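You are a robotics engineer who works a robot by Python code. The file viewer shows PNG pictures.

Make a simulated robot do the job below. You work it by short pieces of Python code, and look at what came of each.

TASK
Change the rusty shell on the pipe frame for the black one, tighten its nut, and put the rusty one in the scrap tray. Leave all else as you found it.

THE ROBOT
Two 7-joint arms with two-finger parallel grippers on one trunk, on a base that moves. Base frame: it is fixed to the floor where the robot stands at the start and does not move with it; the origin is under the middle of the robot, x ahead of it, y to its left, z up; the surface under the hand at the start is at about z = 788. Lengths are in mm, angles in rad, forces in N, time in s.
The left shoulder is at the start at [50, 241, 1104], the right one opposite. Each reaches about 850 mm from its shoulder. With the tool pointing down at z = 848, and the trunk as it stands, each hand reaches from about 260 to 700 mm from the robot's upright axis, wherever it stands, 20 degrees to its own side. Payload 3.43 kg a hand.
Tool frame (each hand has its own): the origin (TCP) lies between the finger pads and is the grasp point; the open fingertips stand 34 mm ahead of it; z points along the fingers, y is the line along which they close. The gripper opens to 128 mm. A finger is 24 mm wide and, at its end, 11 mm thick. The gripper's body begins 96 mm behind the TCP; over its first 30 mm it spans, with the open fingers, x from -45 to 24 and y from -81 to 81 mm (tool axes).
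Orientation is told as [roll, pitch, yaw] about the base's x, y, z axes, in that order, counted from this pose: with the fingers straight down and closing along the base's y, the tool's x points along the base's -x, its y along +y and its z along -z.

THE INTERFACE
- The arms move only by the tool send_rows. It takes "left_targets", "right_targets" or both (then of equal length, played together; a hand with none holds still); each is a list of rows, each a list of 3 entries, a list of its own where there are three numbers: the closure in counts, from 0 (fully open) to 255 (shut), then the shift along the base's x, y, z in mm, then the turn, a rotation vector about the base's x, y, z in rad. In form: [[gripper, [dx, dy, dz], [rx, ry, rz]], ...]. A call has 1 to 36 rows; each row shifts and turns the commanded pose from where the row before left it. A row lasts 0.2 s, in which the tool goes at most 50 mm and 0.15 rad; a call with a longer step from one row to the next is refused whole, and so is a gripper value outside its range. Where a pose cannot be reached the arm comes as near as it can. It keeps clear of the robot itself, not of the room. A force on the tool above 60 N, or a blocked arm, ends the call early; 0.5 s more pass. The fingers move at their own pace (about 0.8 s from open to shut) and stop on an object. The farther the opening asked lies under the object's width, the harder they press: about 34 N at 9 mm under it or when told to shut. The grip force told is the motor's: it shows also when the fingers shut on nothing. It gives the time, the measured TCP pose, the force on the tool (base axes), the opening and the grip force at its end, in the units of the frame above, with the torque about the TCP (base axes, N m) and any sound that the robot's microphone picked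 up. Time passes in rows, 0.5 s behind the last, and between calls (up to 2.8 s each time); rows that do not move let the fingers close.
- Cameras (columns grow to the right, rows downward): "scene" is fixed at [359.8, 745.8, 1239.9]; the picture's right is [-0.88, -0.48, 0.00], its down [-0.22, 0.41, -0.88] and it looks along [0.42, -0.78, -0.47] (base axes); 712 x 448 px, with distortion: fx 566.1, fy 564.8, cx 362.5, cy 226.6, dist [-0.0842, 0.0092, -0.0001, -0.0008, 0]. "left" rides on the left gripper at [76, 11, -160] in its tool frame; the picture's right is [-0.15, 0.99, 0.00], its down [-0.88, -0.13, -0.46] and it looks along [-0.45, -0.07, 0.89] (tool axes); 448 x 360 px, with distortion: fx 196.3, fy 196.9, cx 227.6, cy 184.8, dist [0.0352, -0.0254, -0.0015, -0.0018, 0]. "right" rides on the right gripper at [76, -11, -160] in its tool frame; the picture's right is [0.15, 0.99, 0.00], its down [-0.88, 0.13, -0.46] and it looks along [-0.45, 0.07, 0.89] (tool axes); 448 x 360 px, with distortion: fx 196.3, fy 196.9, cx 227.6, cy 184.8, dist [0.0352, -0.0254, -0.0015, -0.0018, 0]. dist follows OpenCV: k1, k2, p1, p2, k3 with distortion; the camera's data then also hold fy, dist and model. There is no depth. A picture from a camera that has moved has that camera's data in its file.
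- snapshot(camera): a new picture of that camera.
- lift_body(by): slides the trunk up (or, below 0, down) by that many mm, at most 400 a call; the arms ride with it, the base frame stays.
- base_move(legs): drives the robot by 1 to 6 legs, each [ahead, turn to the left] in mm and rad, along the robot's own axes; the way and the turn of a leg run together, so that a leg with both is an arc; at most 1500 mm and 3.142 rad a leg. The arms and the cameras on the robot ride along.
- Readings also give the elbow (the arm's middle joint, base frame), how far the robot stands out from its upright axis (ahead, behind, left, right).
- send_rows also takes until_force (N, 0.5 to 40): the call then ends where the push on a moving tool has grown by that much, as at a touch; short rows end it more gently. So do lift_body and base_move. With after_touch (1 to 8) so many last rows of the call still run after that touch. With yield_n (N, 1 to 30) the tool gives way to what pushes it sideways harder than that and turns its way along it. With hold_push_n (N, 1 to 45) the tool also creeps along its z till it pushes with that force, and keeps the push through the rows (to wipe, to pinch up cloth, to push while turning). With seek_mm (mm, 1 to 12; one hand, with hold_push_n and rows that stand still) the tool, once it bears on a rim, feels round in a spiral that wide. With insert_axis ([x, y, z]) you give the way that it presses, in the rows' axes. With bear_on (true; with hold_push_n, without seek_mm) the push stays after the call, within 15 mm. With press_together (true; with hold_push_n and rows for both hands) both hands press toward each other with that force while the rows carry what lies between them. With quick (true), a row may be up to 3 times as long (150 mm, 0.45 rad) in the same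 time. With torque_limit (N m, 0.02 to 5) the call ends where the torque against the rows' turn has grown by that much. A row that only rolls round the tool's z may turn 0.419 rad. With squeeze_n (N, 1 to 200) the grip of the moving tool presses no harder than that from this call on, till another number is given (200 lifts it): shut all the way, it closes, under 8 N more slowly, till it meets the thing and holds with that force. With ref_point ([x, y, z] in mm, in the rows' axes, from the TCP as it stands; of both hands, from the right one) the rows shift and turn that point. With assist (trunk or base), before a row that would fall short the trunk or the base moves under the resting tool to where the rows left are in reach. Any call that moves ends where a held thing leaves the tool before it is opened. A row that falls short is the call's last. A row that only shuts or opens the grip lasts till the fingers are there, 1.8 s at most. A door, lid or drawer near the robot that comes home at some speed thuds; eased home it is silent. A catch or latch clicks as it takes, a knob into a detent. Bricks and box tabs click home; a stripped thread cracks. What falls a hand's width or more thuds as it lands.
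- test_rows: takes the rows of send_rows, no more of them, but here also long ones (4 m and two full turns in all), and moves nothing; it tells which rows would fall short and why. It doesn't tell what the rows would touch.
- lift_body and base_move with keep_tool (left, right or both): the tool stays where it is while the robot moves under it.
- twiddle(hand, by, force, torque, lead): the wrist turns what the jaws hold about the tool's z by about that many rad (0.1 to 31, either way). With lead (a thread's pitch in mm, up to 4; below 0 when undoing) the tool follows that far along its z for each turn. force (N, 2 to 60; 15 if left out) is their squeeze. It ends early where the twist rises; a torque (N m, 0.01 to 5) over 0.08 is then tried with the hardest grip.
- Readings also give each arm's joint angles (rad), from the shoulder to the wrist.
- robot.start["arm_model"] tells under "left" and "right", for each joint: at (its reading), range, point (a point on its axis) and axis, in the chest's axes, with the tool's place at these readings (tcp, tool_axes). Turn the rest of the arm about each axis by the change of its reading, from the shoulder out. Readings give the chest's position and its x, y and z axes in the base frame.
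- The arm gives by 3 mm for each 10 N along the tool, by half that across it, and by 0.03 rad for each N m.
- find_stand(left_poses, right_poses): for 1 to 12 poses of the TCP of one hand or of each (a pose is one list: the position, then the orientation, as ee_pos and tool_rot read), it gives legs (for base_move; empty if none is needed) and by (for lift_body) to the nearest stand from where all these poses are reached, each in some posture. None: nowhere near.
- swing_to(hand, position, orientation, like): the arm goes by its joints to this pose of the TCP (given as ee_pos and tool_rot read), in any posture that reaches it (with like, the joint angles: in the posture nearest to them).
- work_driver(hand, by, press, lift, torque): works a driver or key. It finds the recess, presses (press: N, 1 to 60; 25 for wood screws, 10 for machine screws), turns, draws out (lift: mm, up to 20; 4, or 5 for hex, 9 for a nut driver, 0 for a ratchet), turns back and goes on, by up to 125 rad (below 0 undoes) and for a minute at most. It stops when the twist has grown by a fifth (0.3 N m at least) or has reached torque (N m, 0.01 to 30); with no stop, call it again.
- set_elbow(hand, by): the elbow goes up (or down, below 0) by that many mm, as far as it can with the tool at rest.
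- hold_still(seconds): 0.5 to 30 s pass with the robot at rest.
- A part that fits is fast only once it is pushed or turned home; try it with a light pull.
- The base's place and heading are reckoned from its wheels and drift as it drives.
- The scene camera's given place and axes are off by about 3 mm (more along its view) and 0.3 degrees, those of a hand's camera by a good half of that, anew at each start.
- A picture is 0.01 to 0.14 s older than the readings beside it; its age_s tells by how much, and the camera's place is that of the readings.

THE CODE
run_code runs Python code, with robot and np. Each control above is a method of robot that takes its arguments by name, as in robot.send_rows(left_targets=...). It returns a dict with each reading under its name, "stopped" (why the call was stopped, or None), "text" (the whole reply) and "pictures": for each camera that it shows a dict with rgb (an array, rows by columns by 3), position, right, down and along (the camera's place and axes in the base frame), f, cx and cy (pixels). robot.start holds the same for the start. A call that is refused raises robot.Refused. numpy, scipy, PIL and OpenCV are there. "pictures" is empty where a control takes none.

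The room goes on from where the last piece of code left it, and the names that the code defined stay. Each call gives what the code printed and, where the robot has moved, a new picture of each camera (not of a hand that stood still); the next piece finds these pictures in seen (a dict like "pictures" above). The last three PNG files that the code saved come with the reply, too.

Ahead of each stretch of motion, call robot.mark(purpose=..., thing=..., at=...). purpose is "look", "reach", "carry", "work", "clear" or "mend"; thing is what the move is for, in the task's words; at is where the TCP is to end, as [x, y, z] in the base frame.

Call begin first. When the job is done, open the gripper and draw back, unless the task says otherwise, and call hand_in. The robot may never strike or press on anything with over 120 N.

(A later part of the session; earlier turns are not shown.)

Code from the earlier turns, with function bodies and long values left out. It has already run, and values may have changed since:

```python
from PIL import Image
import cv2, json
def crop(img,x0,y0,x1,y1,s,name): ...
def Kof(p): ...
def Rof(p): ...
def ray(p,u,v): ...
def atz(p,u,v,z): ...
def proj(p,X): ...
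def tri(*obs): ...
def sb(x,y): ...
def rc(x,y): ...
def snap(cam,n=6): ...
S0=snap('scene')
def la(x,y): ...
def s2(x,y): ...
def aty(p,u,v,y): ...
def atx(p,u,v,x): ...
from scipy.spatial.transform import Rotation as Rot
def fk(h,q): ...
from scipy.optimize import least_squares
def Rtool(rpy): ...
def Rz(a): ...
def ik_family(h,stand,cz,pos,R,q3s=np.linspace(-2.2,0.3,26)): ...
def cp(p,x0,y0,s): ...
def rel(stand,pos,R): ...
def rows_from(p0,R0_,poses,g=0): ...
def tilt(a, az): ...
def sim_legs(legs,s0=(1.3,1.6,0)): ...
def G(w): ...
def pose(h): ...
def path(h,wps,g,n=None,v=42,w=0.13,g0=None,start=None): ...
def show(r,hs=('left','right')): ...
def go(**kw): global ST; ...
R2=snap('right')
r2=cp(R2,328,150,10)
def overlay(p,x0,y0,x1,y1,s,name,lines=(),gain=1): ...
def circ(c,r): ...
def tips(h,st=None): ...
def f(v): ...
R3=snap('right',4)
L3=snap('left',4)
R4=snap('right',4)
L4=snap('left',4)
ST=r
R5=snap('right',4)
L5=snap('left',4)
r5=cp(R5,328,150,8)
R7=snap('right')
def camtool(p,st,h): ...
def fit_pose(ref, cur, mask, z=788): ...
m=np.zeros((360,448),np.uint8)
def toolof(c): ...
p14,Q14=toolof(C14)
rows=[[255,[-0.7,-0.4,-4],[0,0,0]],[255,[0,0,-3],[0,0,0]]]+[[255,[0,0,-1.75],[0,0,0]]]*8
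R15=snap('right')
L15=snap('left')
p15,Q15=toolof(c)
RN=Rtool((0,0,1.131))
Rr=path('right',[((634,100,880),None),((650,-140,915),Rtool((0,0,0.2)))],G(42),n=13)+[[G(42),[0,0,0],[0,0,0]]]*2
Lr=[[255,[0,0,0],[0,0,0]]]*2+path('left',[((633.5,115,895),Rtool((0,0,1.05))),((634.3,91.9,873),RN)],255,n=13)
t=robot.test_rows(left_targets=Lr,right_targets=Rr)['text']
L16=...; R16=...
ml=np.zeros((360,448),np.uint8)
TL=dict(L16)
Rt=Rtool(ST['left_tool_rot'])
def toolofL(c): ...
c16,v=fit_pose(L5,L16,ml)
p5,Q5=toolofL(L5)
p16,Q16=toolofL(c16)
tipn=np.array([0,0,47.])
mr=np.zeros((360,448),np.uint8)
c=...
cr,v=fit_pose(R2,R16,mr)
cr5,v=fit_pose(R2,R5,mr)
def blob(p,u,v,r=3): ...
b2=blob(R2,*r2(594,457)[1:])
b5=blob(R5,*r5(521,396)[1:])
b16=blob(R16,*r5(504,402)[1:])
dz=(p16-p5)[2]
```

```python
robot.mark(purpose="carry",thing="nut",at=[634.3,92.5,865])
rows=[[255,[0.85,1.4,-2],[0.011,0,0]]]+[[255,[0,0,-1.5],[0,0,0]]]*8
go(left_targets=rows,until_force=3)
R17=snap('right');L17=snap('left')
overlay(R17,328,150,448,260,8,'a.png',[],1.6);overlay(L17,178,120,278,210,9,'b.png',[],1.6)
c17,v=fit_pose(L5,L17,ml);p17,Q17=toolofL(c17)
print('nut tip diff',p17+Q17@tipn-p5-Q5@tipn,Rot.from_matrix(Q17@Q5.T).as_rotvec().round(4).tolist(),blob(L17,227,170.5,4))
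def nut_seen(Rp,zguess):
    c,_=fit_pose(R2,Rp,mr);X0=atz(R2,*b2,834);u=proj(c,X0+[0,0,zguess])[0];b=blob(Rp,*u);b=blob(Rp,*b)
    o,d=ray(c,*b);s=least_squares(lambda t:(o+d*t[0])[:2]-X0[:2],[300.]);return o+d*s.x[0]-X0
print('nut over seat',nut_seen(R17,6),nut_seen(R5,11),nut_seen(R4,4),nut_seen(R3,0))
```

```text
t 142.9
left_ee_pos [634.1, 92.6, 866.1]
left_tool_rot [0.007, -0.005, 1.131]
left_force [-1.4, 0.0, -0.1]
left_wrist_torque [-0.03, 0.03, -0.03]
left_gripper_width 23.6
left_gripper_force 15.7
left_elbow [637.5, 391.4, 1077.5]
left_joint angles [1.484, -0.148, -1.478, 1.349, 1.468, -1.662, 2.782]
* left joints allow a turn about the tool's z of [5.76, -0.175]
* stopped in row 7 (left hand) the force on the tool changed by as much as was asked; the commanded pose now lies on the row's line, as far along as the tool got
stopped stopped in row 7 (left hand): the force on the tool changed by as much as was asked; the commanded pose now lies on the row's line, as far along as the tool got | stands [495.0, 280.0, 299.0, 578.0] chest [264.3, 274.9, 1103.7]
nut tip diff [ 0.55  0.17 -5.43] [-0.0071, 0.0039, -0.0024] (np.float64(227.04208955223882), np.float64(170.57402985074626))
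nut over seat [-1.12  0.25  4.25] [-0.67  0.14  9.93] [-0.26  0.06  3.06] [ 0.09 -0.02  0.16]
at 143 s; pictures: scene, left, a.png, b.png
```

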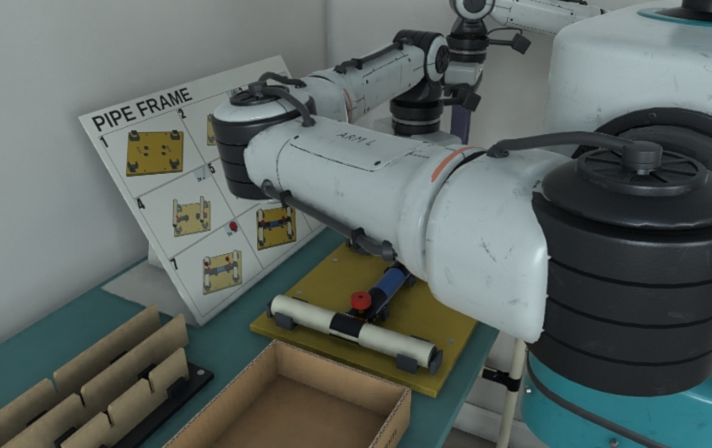

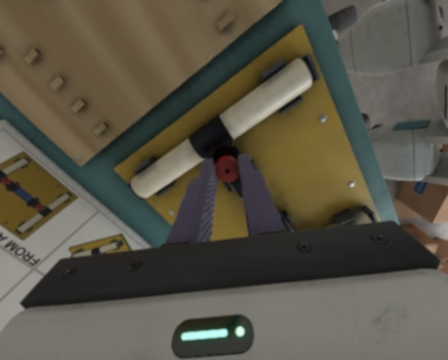

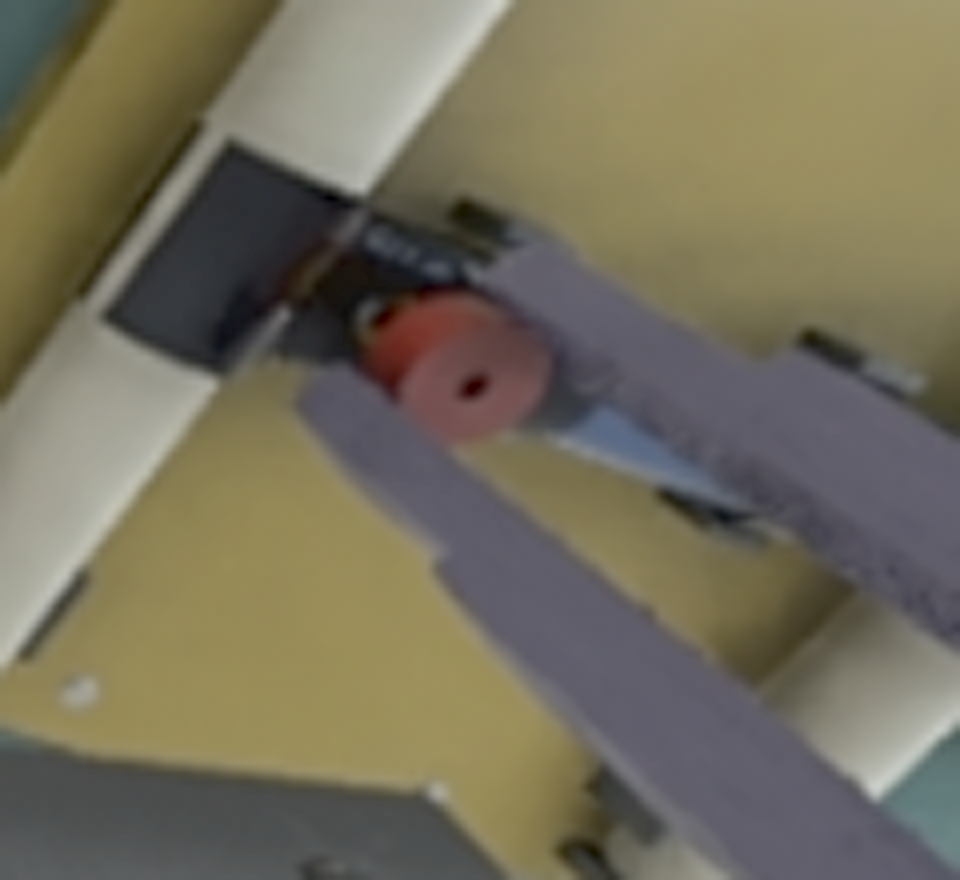

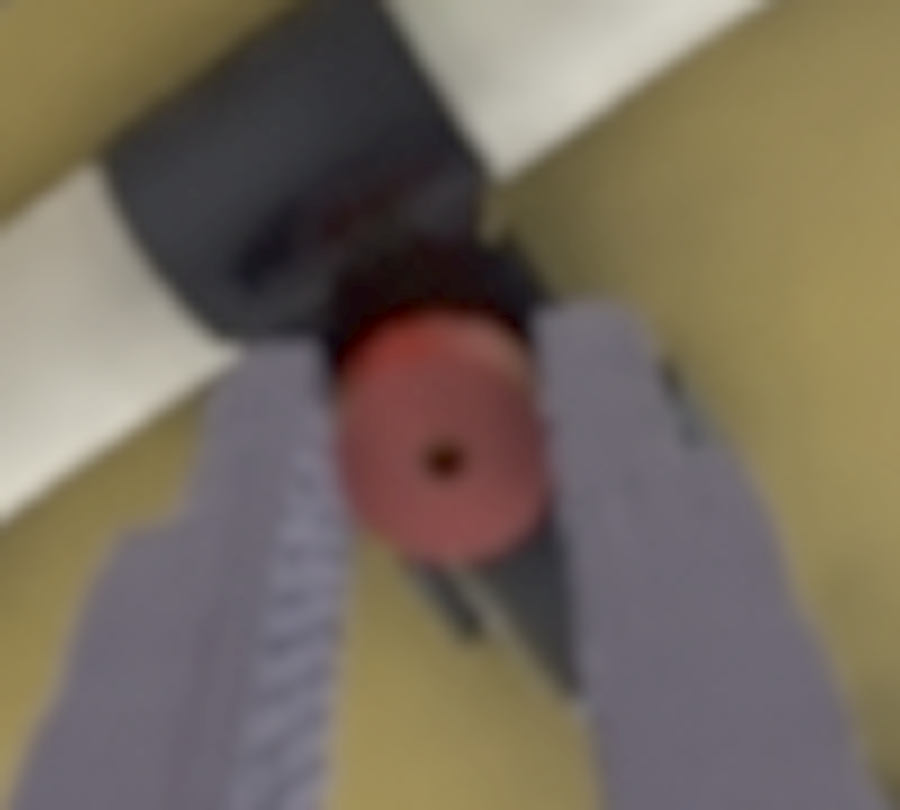

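```python
robot.mark(purpose="work",thing="nut",at=[634.3,92.5,859.5])
rows=[[255,[0,0,0],[0,0,-0.3]]]*17
r=go(left_targets=rows,hold_push_n=4,torque_limit=0.25)
R18=snap('right',4);L18=snap('left',4)
overlay(R18,328,150,448,260,8,'a.png',[],1.6);overlay(L18,178,120,278,210,9,'b.png',[],1.6)
print(nut_seen(R18,4),blob(L18,227,170.5,4))
```

```text
t 146.7
left_ee_pos [633.7, 93.1, 864.7]
left_tool_rot [0.002, -0.005, 2.314]
left_force [-1.0, 0.3, 4.6]
left_wrist_torque [0.03, 0.04, 0.04]
left_gripper_width 23.6
left_gripper_force 16.2
left_elbow [641.9, 391.7, 1080.8]
left_joint angles [1.496, -0.145, -1.496, 1.353, 1.484, -1.641, -2.316]
* left joints allow a turn about the tool's z of [0.524, -5.411]
stopped None | stands [494.0, 280.0, 299.0, 578.0] chest [264.2, 275.1, 1103.8]
[ 3.77 -0.93  7.62] (np.float64(226.64250994255414), np.float64(170.73000441891296))
at 147 s; pictures: scene, left, a.png, b.png
```

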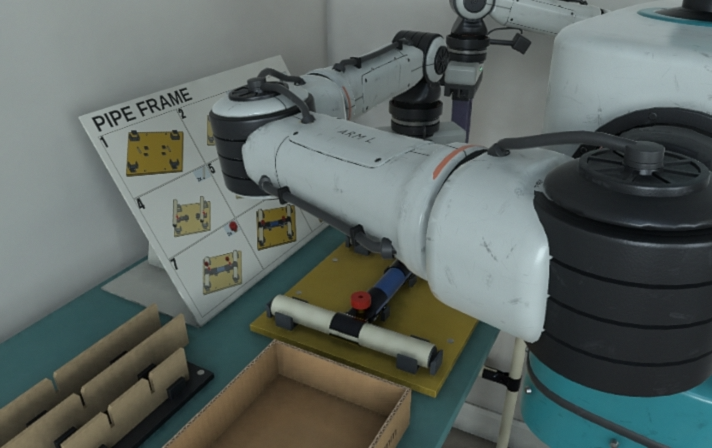

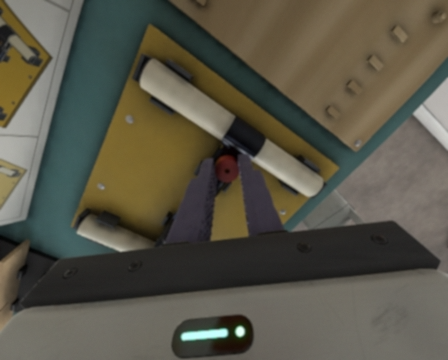

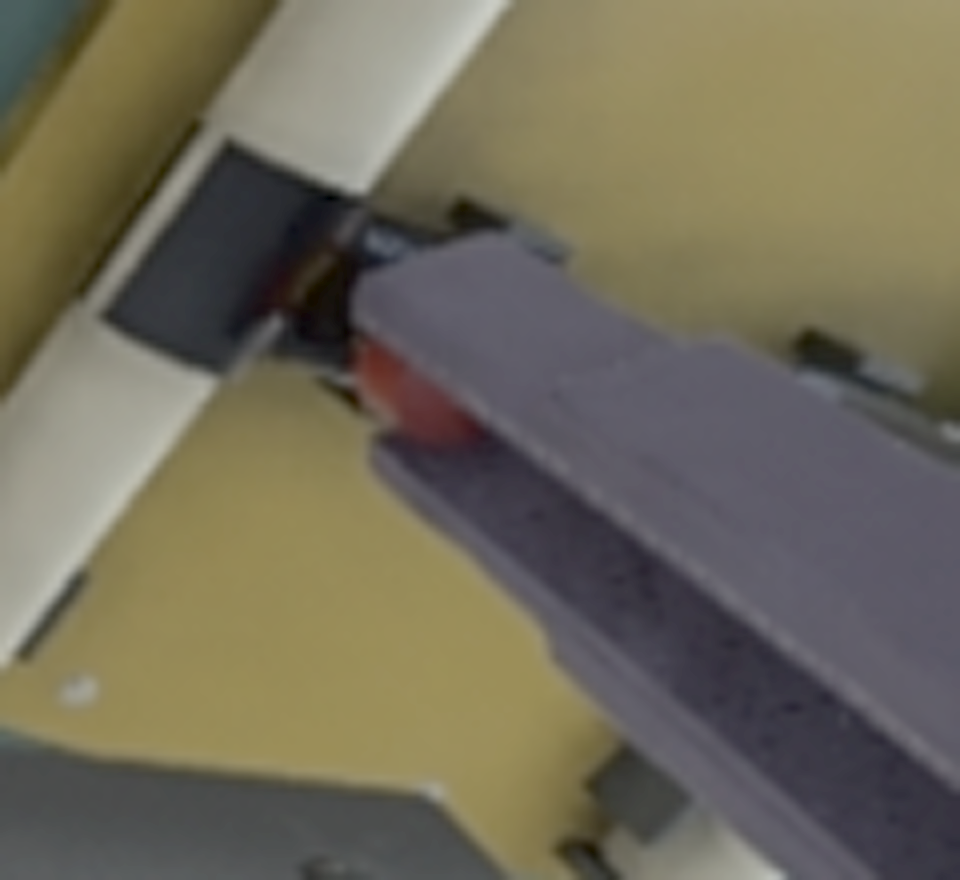

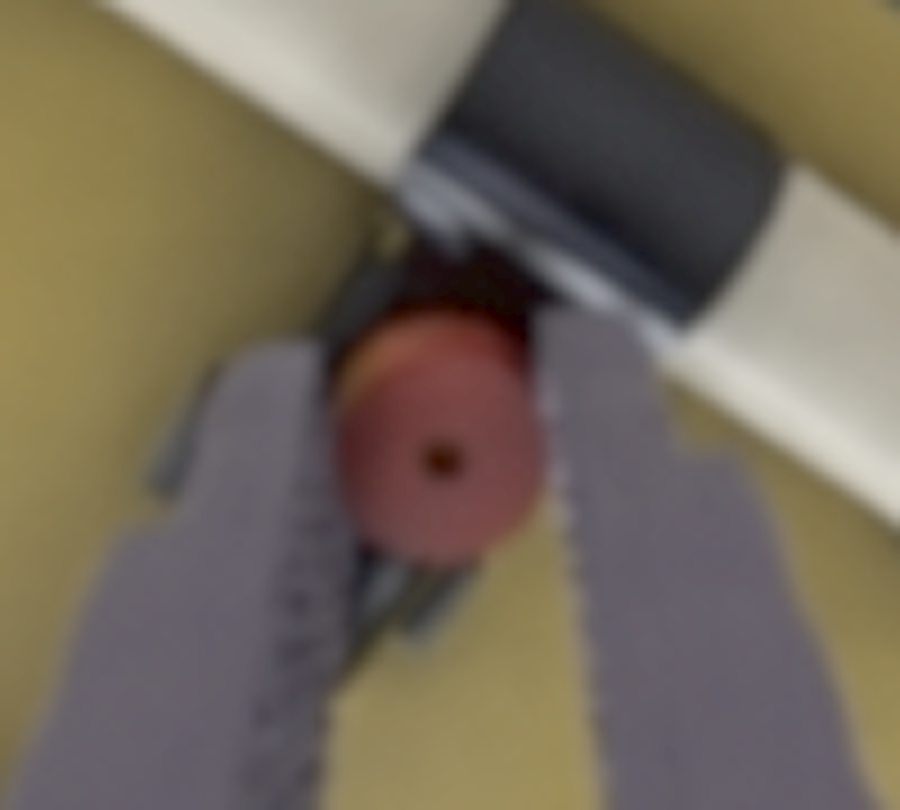

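```python
Z=[255,[0,0,0],[0,0,0]]
r=go(left_targets=[[255,[0,0,1.3],[0,0,0]]]*2+[Z]*3)
```

```text
t 147.8
left_ee_pos [633.7, 93.1, 864.8]
left_tool_rot [0.002, -0.005, 2.313]
left_force [-0.5, 0.9, -0.4]
left_wrist_torque [-0.04, -0.03, -0.03]
left_gripper_width 23.6
left_gripper_force 16.3
left_elbow [641.9, 391.7, 1080.8]
left_joint angles [1.496, -0.145, -1.496, 1.354, 1.484, -1.641, -2.316]
* left_mean force [-0.61, -0.5, 0.22]
* right_mean force [0.29, 0.1, 0.02]
* left joints allow a turn about the tool's z of [0.524, -5.411]
stopped None | stands [495.0, 280.0, 298.0, 578.0] chest [264.4, 274.9, 1103.7]
at 148 s; pictures: scene
```

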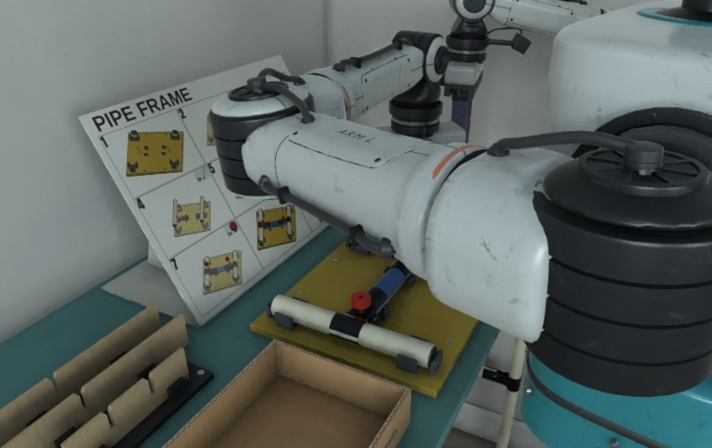

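```python
r=go(left_targets=[[255,[0,0,1.25],[0,0,0]]]*2+[Z]*3)
```

```text
t 148.9
left_ee_pos [633.8, 93.1, 864.8]
left_tool_rot [0.001, -0.008, 2.312]
left_force [-1.0, -0.1, -9.0]
left_wrist_torque [-0.01, 0.06, -0.04]
left_gripper_width 23.6
left_gripper_force 16.5
left_elbow [641.9, 391.7, 1080.8]
left_joint angles [1.496, -0.145, -1.496, 1.354, 1.485, -1.642, -2.316]
* left_mean force [-0.38, -0.16, -8.15]
* right_mean force [-0.07, 0.25, 0.13]
* left joints allow a turn about the tool's z of [0.524, -5.411]
stopped None | stands [495.0, 280.0, 298.0, 578.0] chest [264.8, 274.7, 1103.7]
at 149 s; pictures: scene
```

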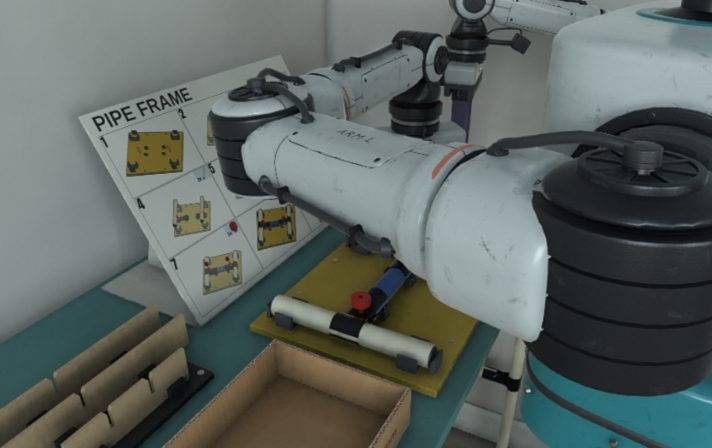

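```python
robot.mark(purpose="work",thing="nut",at=[634.3,92.5,859.5])
r=go(left_targets=[[255,[0,0,-3],[0,0,0]]])
r=robot.twiddle(hand='left',by=31,force=15,torque=0.8,lead=1.0);ST=r
show(r,['left'])
R19=snap('right',4);L19=snap('left',4)
overlay(R19,328,150,448,260,8,'a.png',[],1.6);overlay(L19,178,120,278,210,9,'b.png',[],1.6)
print(nut_seen(R19,1),blob(L19,227,170.5,4))
```

```text
t 149.3
left_ee_pos [633.7, 93.1, 864.8]
left_tool_rot [0.002, -0.005, 2.313]
left_force [1.4, -2.2, -5.6]
left_wrist_torque [0.01, 0.0, -0.01]
left_gripper_width 23.6
left_gripper_force 16.5
left_elbow [641.9, 391.7, 1080.8]
left_joint angles [1.496, -0.143, -1.496, 1.356, 1.484, -1.641, -2.314]
* left joints allow a turn about the tool's z of [0.698, -5.411]
stopped None | stands [495.0, 280.0, 298.0, 578.0] chest [264.7, 274.8, 1103.8]
t 207.6
left_ee_pos [634.6, 93.2, 862.5]
left_tool_rot [0.002, -0.009, 2.459]
left_force [0.2, -0.1, 0.5]
left_wrist_torque [0.0, -0.01, -0.01]
left_gripper_width 37.8
left_gripper_force 0.1
left_elbow [634.6, 386.3, 1049.3]
left_joint angles [1.379, -0.161, -1.37, 1.347, 1.34, -1.754, -2.194]
* left_mean force [0.01, -0.3, 0.13]
* right_mean force [0.11, -0.05, 0.09]
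* fingers rolled 22.34
* strokes 8
stopped None | stands [495.0, 280.0, 299.0, 578.0] chest [264.5, 275.0, 1104.2]
[-4.07  0.88  2.79] (np.float64(226.7215647600263), np.float64(170.09533201840895))
at 208 s; pictures: scene, left, a.png, b.png
```

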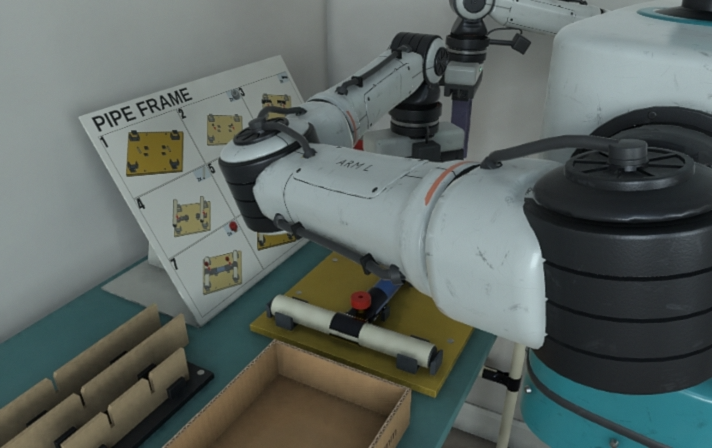

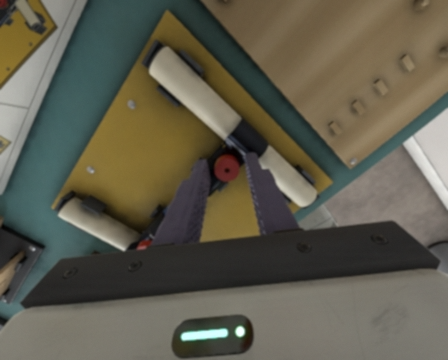

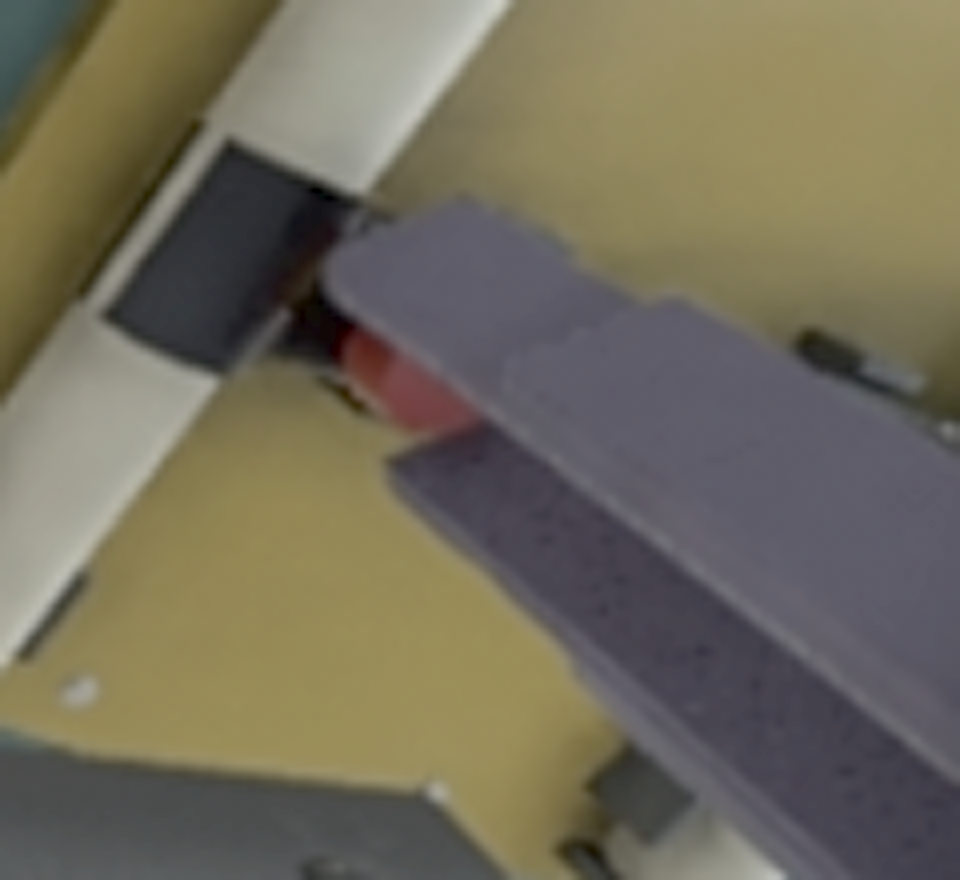

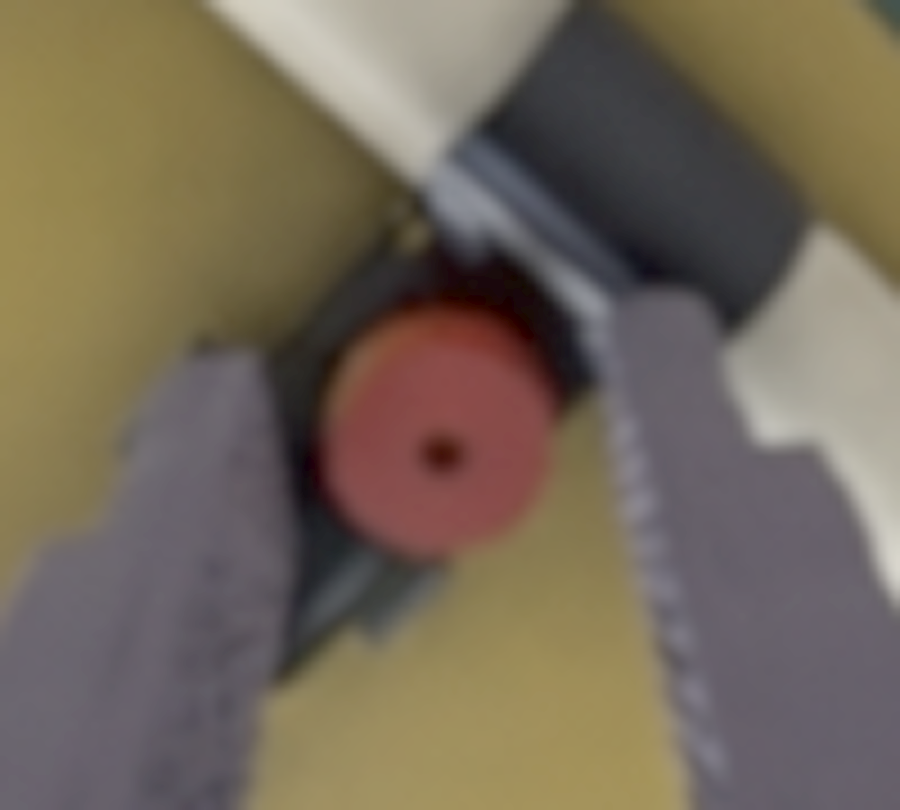

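```python
r=go(left_targets=[[G(37.8),[0,0,-1],[0,0,0]]],squeeze_n=200)
r=robot.twiddle(hand='left',by=16,force=15,torque=0.8,lead=1.0);ST=r
show(r,['left']);print(r['text'][-250:])
R20=snap('right',4);L20=snap('left',4)
overlay(R20,328,150,448,260,8,'a.png',[],1.6);overlay(L20,178,120,278,210,9,'b.png',[],1.6)
print(nut_seen(R20,0),blob(L20,227,170.5,4))
```

```text
t 208.1
left_ee_pos [635.3, 92.6, 862.9]
left_tool_rot [0.002, -0.009, 2.459]
left_force [0.3, -0.5, 0.3]
left_wrist_torque [-0.02, -0.01, -0.01]
left_gripper_width 37.8
left_gripper_force 0.0
left_elbow [634.0, 389.9, 1048.5]
left_joint angles [1.377, -0.161, -1.372, 1.347, 1.339, -1.752, -2.194]
* left joints allow a turn about the tool's z of [0.698, -5.236]
stopped None | stands [495.0, 280.0, 299.0, 578.0] chest [264.5, 275.0, 1104.2]
t 239.7
left_ee_pos [635.4, 93.2, 860.9]
left_tool_rot [-0.006, -0.007, -2.426]
left_force [0.2, 0.0, 0.3]
left_wrist_torque [-0.02, 0.01, 0.0]
left_gripper_width 37.4
left_gripper_force 0.1
left_elbow [632.0, 389.1, 1038.8]
left_joint angles [1.332, -0.164, -1.328, 1.358, 1.283, -1.785, -0.803]
* left_mean force [-0.21, 0.03, 0.09]
* right_mean force [-0.39, 0.18, 0.07]
* fingers rolled 4.625
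* strokes 5
stopped it turns too hard, or the strokes slip, at about 0.41 N m | stands [495.0, 280.0, 299.0, 578.0] chest [263.4, 275.2, 1104.8]
 out: [495.0, 280.0, 299.0, 578.0]
chest position: [263.4, 275.2, 1104.8]
chest axes: [[0.9869, -0.1612, 0.0], [0.1612, 0.9869, 0.0], [0.0, 0.0, 1.0]]
fingers rolled: 4.625
strokes: 5
stopped: it turns too hard, or the strokes slip, at about 0.41 N m
[-0.96  0.22 -0.79] (np.float64(226.5259385665529), np.float64(170.5382252559727))
at 240 s; pictures: scene, left, a.png, b.png
```

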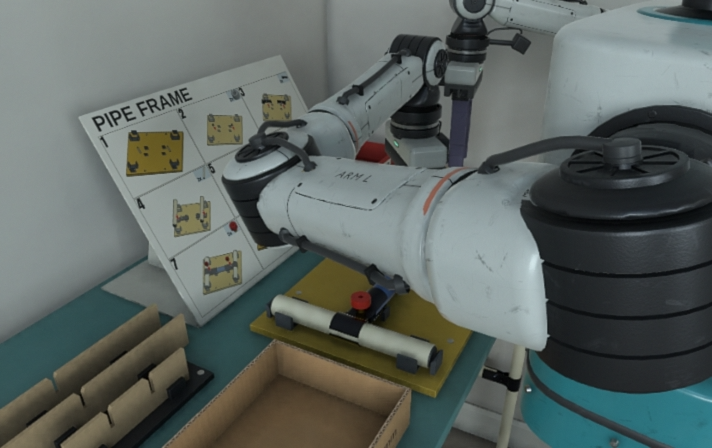

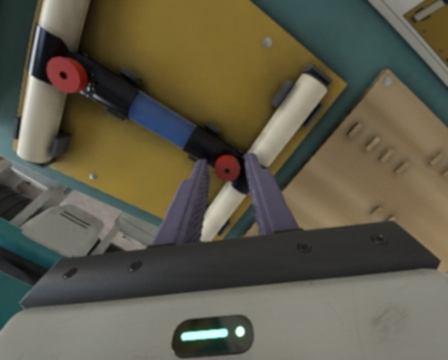

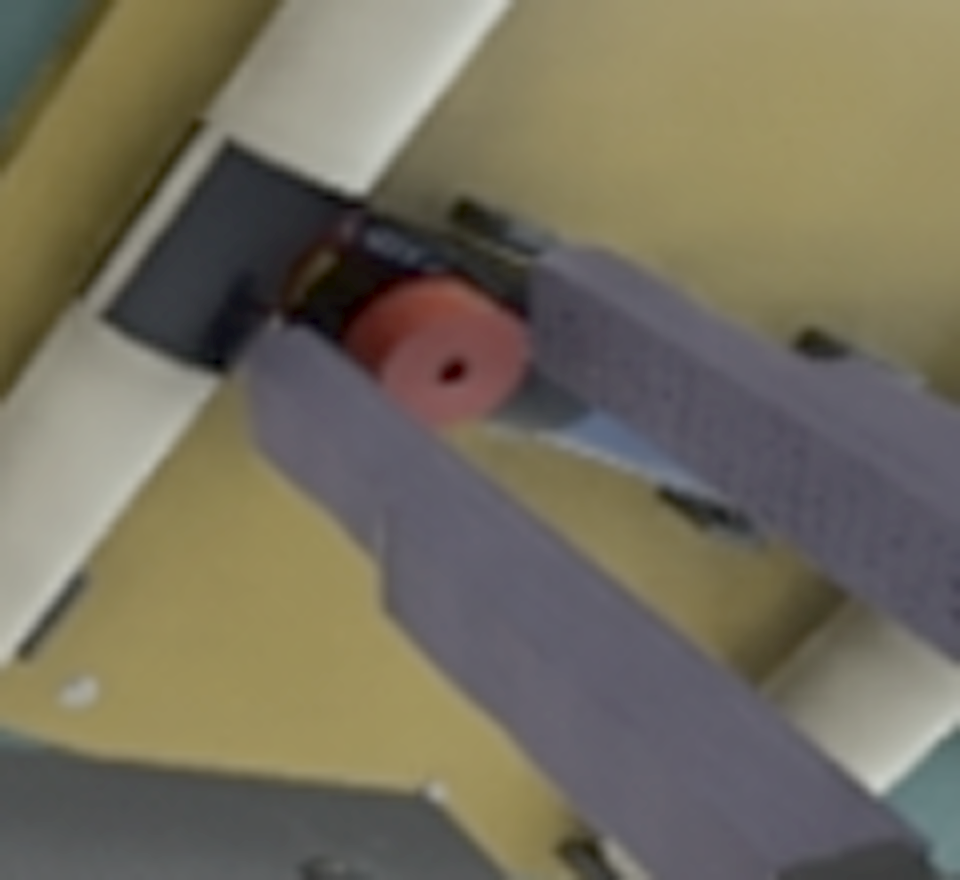

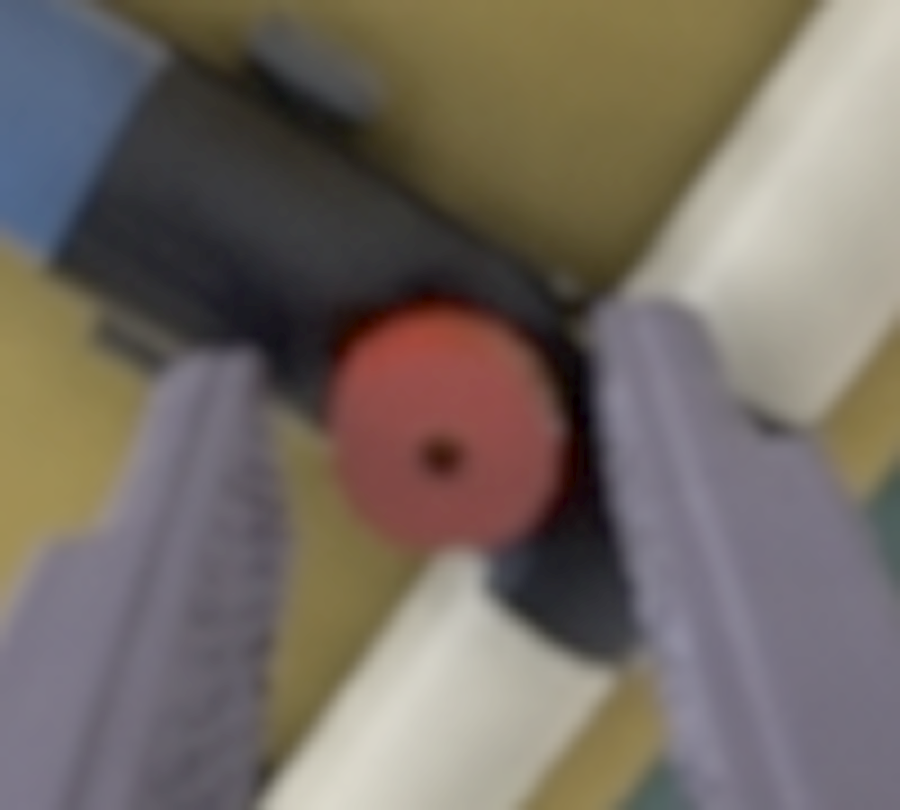

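```python
robot.mark(purpose="work",thing="nut",at=[634.5,92.8,860])
r=go(left_targets=[[255,[-0.5,-0.3,-0.8],[0,0,0]],Z,Z,Z,Z])
r=go(left_targets=[[255,[0,0,0],[0,0,-0.06]]]*8,torque_limit=0.7)
print(r['text'][-300:])
```

```text
t 241.3
left_ee_pos [634.7, 92.1, 859.6]
left_tool_rot [-0.006, -0.006, -2.424]
left_force [0.8, 0.3, 0.1]
left_wrist_torque [0.03, -0.13, 0.01]
left_gripper_width 23.3
left_gripper_force 33.8
left_elbow [633.4, 388.7, 1040.9]
left_joint angles [1.353, -0.159, -1.358, 1.356, 1.311, -1.761, -0.796]
* left_mean force [1.04, 0.67, 0.14]
* right_mean force [0.1, -0.03, -0.05]
* left joints allow a turn about the tool's z of [2.094, -3.84]
stopped None | stands [495.0, 280.0, 299.0, 578.0] chest [263.4, 275.2, 1105.2]
t 244.0
left_ee_pos [634.5, 92.0, 859.6]
left_tool_rot [-0.008, -0.006, -2.905]
left_force [-0.9, 1.2, -0.2]
left_wrist_torque [0.06, 0.06, 0.09]
left_gripper_width 23.6
left_gripper_force 33.7
left_elbow [636.5, 389.9, 1049.3]
left_joint angles [1.374, -0.159, -1.381, 1.351, 1.339, -1.745, -1.271]
* left joints allow a turn about the tool's z of [1.745, -4.363]
stopped None | stands [495.0, 280.0, 299.0, 578.0] chest [263.4, 275.1, 1105.2]
 a turn about the tool's z of: [1.745, -4.363]
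trunk travel left (down, up): [-276.0, 125.0]
robot x, y, heading: [265.3, 274.2, -0.171]
stands out: [495.0, 280.0, 299.0, 578.0]
chest position: [263.4, 275.1, 1105.2]
chest axes: [[0.9869, -0.1612, 0.0], [0.1612, 0.9869, 0.0001], [0.0, -0.0001, 1.0]]
at 244 s; pictures: scene, left
```

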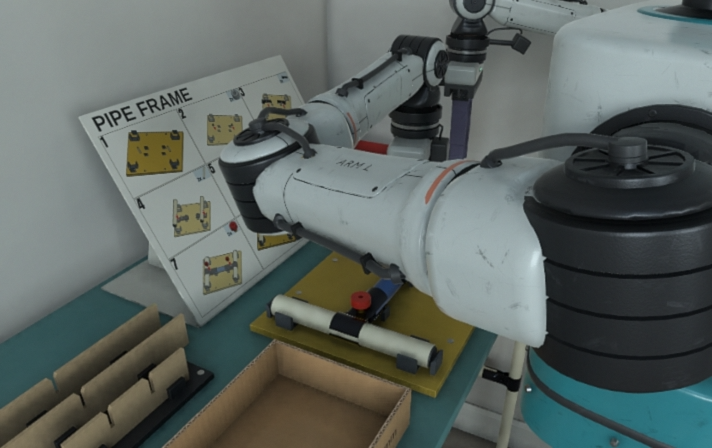

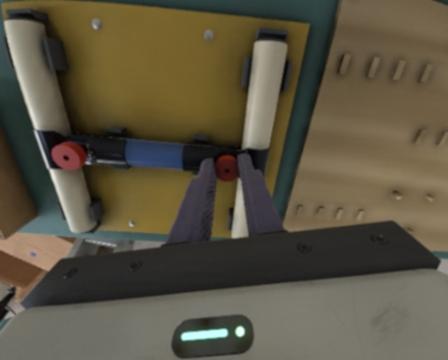

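```python
r=go(left_targets=[[255,[0,0,0],[0,0,-0.1]]]*6,torque_limit=0.3)
```

```text
t 245.1
left_ee_pos [635.1, 92.1, 859.6]
left_tool_rot [-0.006, -0.006, -3.098]
left_force [-0.6, 0.4, 0.4]
left_wrist_torque [-0.05, 0.0, -0.13]
left_gripper_width 23.3
left_gripper_force 34.2
left_elbow [635.4, 387.5, 1051.2]
left_joint angles [1.379, -0.159, -1.386, 1.347, 1.344, -1.74, -1.464]
* left joints allow a turn about the tool's z of [1.571, -4.538]
* stopped in row 4 (left hand) the torque grew by the amount asked; the commanded pose is now the measured one
stopped stopped in row 4 (left hand): the torque grew by the amount asked; the commanded pose is now the measured one | stands [496.0, 280.0, 299.0, 578.0] chest [263.4, 275.2, 1105.2]
at 245 s; pictures: scene, left
```

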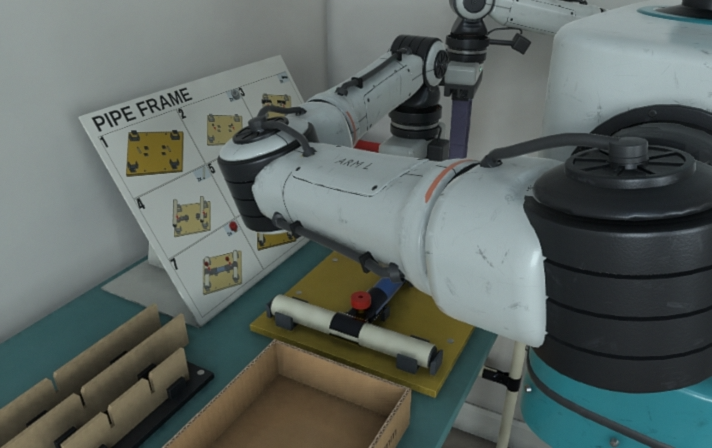

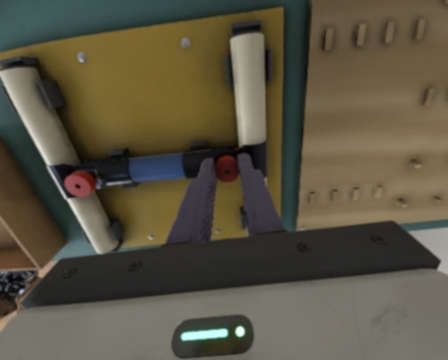

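```python
robot.mark(purpose="clear",thing="nut",at=[610,180,985])
go(left_targets=[[G(50),[0,0,0],[0,0,0]]])
rows=path('left',[((635,92.3,900),None),((610,180,985),None)],G(90),g0=G(50))
t=robot.test_rows(left_targets=rows)['text'];print(t)
if t.startswith('every'): go(left_targets=rows)
R21=snap('right');L21=snap('left');S21=snap('scene')
print(nut_seen(R21,0))
def pair(a,b,x0,y0,x1,y1,s,name):
    c=np.hstack([cv2.resize(p['rgb'][y0:y1,x0:x1],None,fx=s,fy=s,interpolation=cv2.INTER_CUBIC) for p in(a,b)])
    Image.fromarray((255*(c/255.)**(1/1.4)).astype(np.uint8)).save(name)
pair(R2,R21,300,80,448,260,5,'a.png');pair(S0,S21,240,120,520,400,3,'b.png');overlay(L21,90,30,400,250,4,'c.png',[],1.4)
```

```text
t 245.9
left_ee_pos [635.1, 92.1, 859.6]
left_tool_rot [-0.006, -0.009, -3.091]
left_force [-0.8, 0.5, 0.1]
left_wrist_torque [-0.02, 0.0, -0.04]
left_gripper_width 50.4
left_gripper_force 0.1
left_elbow [635.4, 387.5, 1051.2]
left_joint angles [1.379, -0.157, -1.384, 1.349, 1.344, -1.74, -1.457]
* left_mean force [0.0, -0.02, -0.06]
* right_mean force [0.03, 0.15, 0.15]
* left joints allow a turn about the tool's z of [1.571, -4.538]
stopped None | stands [496.0, 280.0, 299.0, 578.0] chest [263.4, 275.2, 1105.2]
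every row is in reach
t 247.7
left_ee_pos [610.0, 179.9, 985.4]
left_tool_rot [-0.005, -0.007, -3.089]
left_force [0.6, -0.3, 0.4]
left_wrist_torque [0.01, -0.02, 0.02]
left_gripper_width 89.2
left_gripper_force 0.0
left_elbow [656.0, 474.1, 1172.4]
left_joint angles [1.766, 0.12, -1.401, 1.705, 1.799, -1.735, -1.307]
* left joints allow a turn about the tool's z of [1.571, -4.887]
stopped None | stands [495.0, 280.0, 310.0, 578.0] chest [264.4, 275.4, 1106.2]
[ 0.21 -0.05  0.16]
at 248 s; pictures: scene, left, a.png, b.png, c.png
```

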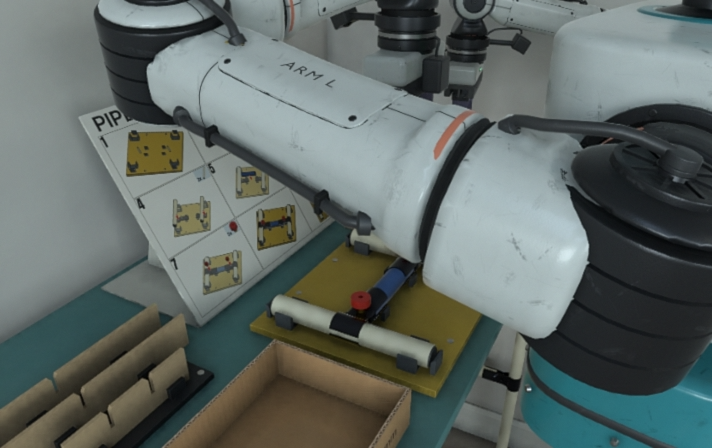

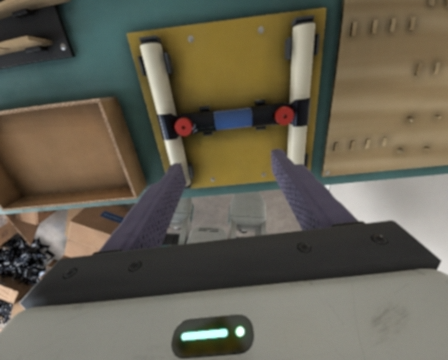

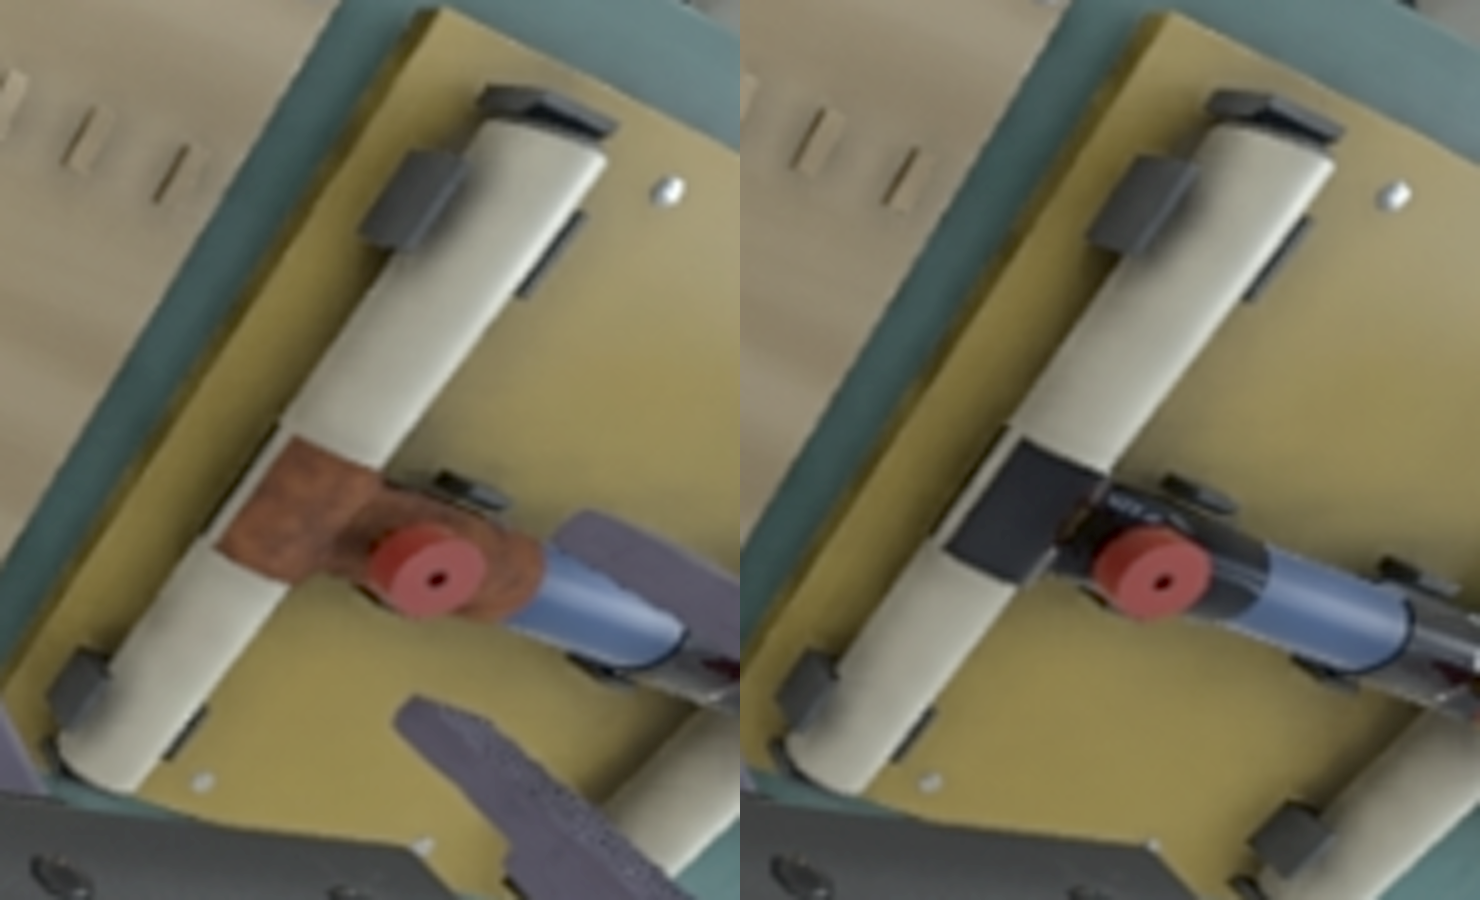

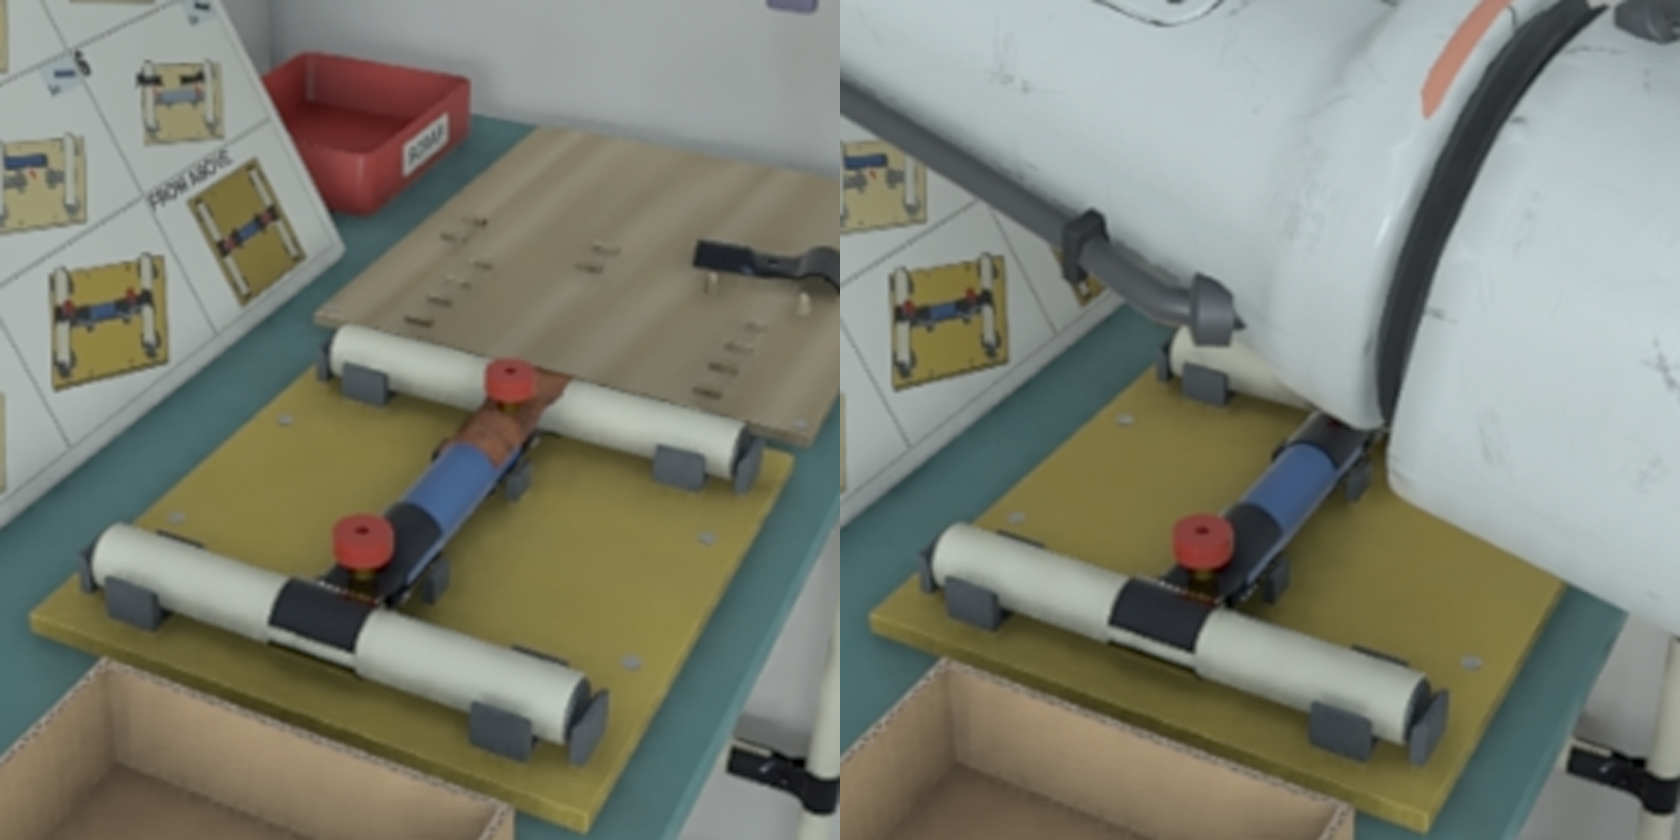

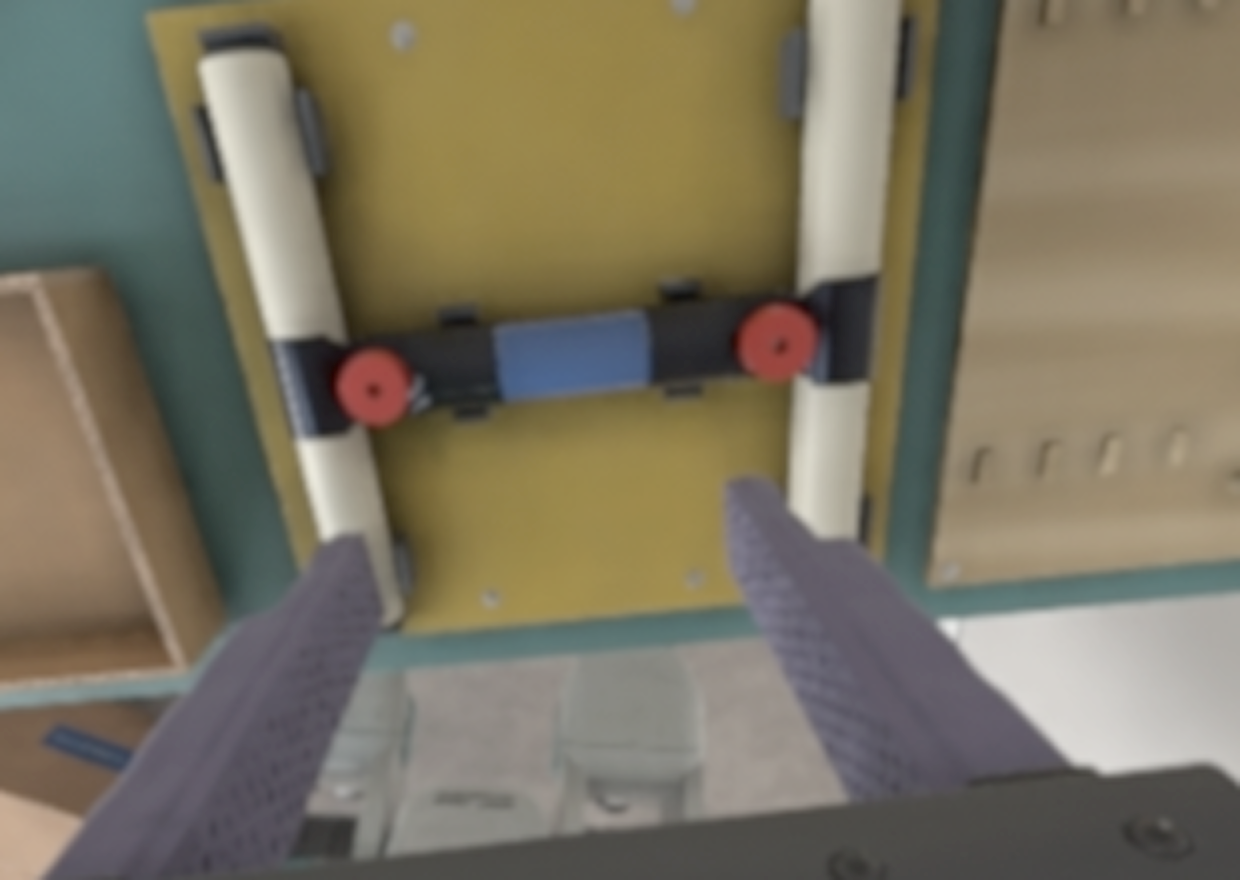

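Request:
hand_in()

```text
Handed in.
```

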